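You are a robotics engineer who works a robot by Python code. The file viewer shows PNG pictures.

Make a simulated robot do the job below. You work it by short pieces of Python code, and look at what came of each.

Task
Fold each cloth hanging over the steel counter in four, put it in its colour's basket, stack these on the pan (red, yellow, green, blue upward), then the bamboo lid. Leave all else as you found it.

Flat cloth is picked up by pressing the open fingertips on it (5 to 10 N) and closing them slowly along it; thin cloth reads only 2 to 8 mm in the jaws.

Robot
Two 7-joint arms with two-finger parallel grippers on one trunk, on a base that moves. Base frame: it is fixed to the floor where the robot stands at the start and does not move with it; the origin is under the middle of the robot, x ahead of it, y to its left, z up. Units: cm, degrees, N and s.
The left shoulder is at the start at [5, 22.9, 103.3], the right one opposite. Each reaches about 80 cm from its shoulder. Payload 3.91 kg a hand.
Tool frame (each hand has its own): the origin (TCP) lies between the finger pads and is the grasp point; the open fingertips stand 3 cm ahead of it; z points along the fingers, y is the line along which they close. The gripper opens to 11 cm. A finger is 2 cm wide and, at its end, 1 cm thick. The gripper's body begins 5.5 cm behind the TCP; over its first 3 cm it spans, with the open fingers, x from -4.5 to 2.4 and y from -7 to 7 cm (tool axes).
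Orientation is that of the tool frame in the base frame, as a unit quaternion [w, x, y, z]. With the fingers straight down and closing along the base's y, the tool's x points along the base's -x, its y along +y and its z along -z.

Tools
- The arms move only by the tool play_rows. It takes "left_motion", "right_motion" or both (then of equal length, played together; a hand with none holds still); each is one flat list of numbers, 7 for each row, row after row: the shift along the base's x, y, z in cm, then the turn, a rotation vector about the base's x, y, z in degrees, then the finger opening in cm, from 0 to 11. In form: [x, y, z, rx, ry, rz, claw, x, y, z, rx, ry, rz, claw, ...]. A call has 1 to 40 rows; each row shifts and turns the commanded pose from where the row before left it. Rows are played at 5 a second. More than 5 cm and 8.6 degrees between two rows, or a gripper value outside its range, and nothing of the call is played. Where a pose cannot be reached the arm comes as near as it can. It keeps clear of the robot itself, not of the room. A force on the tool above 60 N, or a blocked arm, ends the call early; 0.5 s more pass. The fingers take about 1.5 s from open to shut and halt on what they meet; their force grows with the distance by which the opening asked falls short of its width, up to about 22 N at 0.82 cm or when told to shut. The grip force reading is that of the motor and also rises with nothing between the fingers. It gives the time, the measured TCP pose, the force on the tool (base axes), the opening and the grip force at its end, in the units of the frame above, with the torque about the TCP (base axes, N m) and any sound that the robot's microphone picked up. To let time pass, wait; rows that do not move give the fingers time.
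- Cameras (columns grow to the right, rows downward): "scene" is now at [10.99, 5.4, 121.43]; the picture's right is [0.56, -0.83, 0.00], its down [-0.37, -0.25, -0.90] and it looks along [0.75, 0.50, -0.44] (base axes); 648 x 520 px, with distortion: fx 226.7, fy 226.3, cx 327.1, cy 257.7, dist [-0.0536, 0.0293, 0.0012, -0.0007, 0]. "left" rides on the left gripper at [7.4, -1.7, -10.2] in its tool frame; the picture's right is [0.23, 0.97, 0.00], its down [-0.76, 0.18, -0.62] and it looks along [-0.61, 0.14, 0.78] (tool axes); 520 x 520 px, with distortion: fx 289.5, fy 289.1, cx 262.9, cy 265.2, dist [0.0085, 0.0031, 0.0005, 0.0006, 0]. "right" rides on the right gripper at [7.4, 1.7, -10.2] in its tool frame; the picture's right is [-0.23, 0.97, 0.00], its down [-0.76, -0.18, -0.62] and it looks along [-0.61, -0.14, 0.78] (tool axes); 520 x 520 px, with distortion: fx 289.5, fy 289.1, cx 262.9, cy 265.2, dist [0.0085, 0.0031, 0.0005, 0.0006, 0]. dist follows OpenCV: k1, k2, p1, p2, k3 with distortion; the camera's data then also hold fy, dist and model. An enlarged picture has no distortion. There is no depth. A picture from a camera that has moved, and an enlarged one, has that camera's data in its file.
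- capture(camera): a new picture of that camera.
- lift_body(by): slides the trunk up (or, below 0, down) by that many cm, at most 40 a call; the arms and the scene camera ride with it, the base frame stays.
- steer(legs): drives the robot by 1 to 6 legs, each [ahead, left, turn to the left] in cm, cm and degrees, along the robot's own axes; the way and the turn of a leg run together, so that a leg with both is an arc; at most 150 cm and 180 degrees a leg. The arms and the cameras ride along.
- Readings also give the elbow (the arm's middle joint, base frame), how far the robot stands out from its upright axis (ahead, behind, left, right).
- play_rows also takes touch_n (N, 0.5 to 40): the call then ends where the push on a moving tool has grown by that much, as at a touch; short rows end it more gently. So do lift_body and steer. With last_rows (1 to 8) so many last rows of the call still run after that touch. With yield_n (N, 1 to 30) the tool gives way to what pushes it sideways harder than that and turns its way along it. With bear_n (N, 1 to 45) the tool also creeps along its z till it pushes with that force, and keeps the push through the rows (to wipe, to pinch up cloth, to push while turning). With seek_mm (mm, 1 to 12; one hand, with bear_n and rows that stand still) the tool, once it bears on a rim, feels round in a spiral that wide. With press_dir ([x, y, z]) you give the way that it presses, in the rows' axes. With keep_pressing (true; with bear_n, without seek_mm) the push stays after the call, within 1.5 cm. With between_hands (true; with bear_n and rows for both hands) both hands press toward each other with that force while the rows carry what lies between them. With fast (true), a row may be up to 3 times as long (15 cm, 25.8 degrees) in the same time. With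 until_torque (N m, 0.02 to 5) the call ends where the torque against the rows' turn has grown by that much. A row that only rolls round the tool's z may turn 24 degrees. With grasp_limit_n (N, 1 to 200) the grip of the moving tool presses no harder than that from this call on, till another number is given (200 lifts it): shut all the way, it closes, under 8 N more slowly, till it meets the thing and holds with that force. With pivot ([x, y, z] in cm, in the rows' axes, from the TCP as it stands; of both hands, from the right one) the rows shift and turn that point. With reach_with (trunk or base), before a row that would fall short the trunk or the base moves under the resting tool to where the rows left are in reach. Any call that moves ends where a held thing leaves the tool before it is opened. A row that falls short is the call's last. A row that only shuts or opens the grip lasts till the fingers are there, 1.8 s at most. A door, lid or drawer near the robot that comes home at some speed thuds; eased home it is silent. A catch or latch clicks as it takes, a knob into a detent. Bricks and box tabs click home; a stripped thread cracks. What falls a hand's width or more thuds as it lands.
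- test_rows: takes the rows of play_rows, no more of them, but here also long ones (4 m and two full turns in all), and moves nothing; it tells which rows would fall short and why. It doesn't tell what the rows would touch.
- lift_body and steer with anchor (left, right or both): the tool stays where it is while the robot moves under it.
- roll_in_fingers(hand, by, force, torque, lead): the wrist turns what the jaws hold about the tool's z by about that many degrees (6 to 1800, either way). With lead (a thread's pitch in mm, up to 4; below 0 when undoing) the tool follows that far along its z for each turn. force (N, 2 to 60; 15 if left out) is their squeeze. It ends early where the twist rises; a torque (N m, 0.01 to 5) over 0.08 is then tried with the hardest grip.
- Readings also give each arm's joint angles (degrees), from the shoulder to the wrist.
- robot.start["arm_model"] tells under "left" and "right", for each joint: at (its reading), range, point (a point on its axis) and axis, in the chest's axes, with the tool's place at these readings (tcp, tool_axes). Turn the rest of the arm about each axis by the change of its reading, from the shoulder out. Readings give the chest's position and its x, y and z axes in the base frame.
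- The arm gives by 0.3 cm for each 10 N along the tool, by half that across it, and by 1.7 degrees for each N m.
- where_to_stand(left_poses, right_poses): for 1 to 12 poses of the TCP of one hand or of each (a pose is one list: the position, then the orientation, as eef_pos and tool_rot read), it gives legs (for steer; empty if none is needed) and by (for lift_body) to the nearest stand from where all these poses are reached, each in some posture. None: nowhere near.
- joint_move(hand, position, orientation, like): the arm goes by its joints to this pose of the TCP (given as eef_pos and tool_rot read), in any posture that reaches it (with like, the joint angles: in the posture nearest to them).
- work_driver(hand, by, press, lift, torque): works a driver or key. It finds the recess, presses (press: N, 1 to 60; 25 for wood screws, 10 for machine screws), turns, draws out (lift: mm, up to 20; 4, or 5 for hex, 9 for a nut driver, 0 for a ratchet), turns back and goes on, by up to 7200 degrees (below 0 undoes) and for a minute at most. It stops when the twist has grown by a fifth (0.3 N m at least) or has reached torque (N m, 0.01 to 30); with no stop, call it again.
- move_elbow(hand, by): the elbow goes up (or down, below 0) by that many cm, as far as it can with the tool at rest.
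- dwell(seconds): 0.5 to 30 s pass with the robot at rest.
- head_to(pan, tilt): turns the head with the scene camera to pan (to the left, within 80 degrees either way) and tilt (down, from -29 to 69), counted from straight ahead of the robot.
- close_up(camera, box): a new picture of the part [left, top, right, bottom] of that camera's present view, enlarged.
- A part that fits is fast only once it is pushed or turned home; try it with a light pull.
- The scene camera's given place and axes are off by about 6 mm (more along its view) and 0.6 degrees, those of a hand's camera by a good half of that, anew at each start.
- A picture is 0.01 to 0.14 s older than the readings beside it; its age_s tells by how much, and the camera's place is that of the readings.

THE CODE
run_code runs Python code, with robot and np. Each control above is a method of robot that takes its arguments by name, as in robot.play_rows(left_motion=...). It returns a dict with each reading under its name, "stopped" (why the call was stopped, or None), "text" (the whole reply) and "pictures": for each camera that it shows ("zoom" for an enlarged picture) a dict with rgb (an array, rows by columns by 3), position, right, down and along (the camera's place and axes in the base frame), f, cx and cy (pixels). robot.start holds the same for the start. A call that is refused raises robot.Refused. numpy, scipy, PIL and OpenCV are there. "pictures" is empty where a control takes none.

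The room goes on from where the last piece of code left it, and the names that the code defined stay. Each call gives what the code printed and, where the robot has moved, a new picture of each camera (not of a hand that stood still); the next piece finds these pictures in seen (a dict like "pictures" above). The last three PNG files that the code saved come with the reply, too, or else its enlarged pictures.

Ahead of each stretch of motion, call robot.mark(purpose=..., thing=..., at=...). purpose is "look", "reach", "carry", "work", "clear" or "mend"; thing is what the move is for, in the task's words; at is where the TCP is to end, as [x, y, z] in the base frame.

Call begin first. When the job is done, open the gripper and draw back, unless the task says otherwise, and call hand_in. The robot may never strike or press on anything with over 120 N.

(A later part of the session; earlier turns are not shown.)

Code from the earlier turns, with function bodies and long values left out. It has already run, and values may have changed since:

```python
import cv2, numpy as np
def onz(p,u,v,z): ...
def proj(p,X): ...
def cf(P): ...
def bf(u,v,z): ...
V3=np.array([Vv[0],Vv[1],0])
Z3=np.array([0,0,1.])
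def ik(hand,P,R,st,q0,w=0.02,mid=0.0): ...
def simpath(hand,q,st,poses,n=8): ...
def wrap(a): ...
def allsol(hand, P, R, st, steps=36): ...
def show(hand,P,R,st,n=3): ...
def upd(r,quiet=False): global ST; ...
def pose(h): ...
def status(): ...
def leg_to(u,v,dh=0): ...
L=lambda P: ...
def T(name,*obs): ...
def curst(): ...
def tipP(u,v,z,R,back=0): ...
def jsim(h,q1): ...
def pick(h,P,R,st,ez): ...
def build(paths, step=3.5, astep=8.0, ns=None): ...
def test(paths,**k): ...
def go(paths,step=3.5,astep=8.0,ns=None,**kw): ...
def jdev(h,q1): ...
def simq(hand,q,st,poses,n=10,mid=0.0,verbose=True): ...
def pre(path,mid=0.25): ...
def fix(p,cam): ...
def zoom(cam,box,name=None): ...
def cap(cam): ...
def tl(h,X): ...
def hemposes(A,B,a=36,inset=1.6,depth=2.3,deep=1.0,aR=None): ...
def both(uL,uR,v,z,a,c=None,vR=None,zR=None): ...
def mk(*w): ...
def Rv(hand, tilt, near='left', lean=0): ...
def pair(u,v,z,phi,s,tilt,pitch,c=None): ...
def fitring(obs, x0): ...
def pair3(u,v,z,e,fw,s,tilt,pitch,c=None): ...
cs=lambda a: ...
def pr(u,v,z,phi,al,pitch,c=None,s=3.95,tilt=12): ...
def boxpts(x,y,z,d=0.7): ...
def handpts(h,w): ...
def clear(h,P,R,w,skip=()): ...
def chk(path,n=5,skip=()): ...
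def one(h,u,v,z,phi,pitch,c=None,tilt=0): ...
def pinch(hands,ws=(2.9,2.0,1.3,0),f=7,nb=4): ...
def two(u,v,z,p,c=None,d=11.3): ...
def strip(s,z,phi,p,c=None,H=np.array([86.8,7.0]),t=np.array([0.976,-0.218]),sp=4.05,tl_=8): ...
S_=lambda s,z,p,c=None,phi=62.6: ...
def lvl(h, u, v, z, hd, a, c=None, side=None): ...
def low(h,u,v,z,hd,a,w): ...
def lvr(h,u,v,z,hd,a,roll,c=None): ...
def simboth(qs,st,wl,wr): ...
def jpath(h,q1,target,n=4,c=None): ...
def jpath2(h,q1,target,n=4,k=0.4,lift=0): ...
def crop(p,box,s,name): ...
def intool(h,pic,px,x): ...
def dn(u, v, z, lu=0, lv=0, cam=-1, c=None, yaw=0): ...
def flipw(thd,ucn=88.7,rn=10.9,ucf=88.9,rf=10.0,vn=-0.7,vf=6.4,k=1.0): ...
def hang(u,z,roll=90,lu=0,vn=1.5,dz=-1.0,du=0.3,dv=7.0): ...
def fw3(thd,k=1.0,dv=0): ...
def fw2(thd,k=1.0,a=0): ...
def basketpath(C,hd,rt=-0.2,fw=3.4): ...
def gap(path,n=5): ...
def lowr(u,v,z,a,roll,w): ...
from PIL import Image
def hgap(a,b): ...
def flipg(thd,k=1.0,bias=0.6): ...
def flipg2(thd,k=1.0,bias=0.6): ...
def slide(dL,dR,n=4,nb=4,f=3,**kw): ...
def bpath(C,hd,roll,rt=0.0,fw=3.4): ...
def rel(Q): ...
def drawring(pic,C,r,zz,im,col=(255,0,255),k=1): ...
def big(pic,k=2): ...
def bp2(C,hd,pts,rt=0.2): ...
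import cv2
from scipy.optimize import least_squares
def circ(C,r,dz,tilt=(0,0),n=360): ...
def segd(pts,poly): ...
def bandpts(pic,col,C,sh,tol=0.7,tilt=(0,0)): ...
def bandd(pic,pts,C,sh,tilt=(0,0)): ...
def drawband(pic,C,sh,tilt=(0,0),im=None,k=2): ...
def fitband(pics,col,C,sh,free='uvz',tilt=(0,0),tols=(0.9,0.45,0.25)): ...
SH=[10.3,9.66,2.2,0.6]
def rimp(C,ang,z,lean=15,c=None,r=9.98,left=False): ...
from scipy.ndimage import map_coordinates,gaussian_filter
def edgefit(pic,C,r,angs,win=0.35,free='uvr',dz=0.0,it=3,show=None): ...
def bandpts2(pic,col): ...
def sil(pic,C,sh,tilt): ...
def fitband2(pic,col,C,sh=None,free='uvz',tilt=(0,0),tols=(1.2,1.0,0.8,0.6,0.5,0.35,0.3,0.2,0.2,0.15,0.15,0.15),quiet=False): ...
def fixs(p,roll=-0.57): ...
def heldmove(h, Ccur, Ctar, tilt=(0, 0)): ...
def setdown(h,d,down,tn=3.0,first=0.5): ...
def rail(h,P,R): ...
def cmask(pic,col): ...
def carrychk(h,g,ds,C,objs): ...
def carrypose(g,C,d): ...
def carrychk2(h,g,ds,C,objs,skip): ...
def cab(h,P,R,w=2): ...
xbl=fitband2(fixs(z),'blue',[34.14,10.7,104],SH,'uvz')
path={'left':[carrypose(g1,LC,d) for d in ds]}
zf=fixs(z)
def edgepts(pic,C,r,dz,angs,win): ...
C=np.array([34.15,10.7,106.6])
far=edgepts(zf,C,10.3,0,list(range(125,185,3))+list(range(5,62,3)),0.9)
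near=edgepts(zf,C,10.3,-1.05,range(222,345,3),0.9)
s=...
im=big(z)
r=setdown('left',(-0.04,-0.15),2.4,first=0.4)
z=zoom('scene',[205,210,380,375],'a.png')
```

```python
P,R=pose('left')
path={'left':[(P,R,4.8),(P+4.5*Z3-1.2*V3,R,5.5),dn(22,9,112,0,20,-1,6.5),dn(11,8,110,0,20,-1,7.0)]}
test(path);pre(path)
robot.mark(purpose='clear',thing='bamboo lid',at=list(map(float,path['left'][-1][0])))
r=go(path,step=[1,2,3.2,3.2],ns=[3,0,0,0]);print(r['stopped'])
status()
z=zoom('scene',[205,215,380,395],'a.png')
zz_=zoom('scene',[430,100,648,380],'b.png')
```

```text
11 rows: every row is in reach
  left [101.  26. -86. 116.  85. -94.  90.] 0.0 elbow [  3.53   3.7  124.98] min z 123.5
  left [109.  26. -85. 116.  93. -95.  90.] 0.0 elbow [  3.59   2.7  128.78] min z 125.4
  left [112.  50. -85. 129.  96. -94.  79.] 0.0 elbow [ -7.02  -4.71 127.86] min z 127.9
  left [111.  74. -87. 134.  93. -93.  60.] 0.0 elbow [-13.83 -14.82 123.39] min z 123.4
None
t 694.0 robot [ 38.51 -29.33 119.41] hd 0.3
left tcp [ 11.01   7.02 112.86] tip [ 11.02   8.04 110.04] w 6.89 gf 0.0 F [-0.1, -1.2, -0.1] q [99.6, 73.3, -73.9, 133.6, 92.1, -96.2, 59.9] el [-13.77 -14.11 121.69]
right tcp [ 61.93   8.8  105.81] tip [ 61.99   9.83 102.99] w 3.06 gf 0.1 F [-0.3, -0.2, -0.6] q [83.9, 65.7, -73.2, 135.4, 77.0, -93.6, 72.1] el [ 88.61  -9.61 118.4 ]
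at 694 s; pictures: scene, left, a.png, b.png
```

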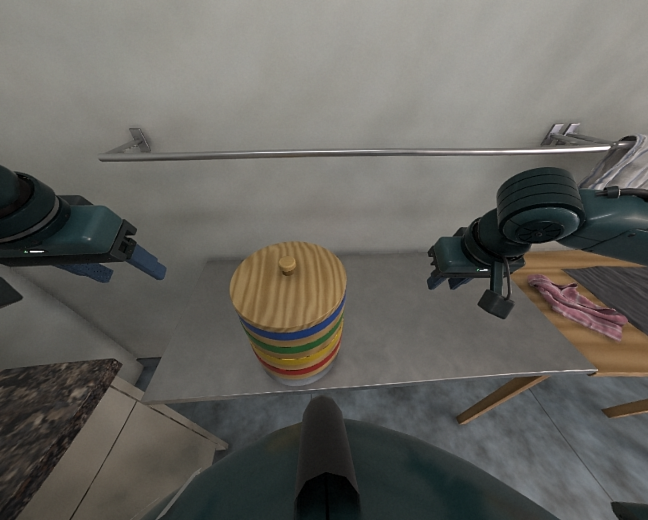

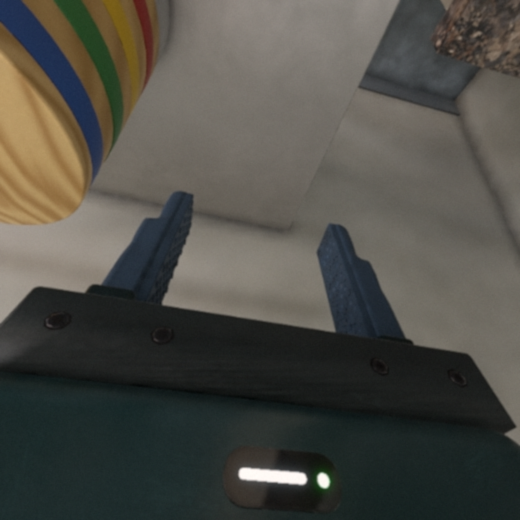

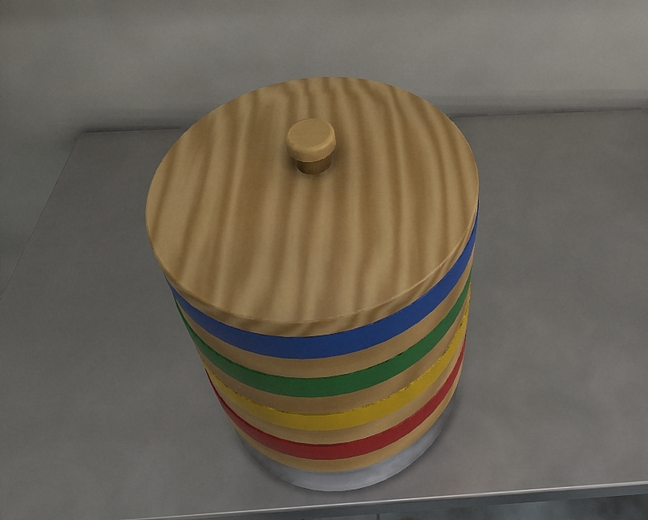

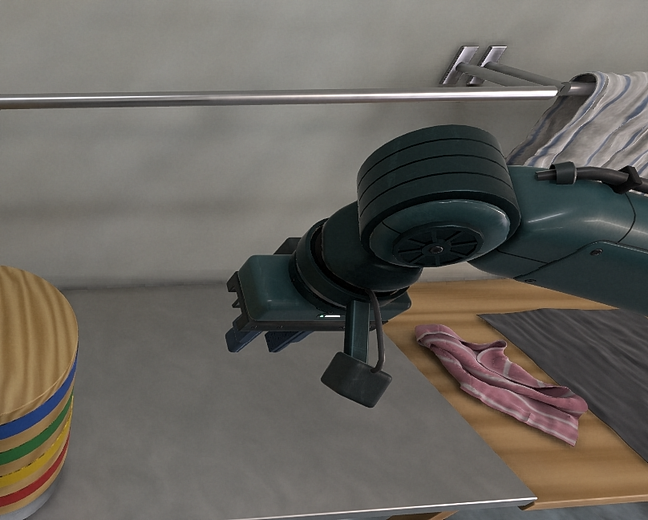

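Request:
hand_in()

```text
Handed in.
```

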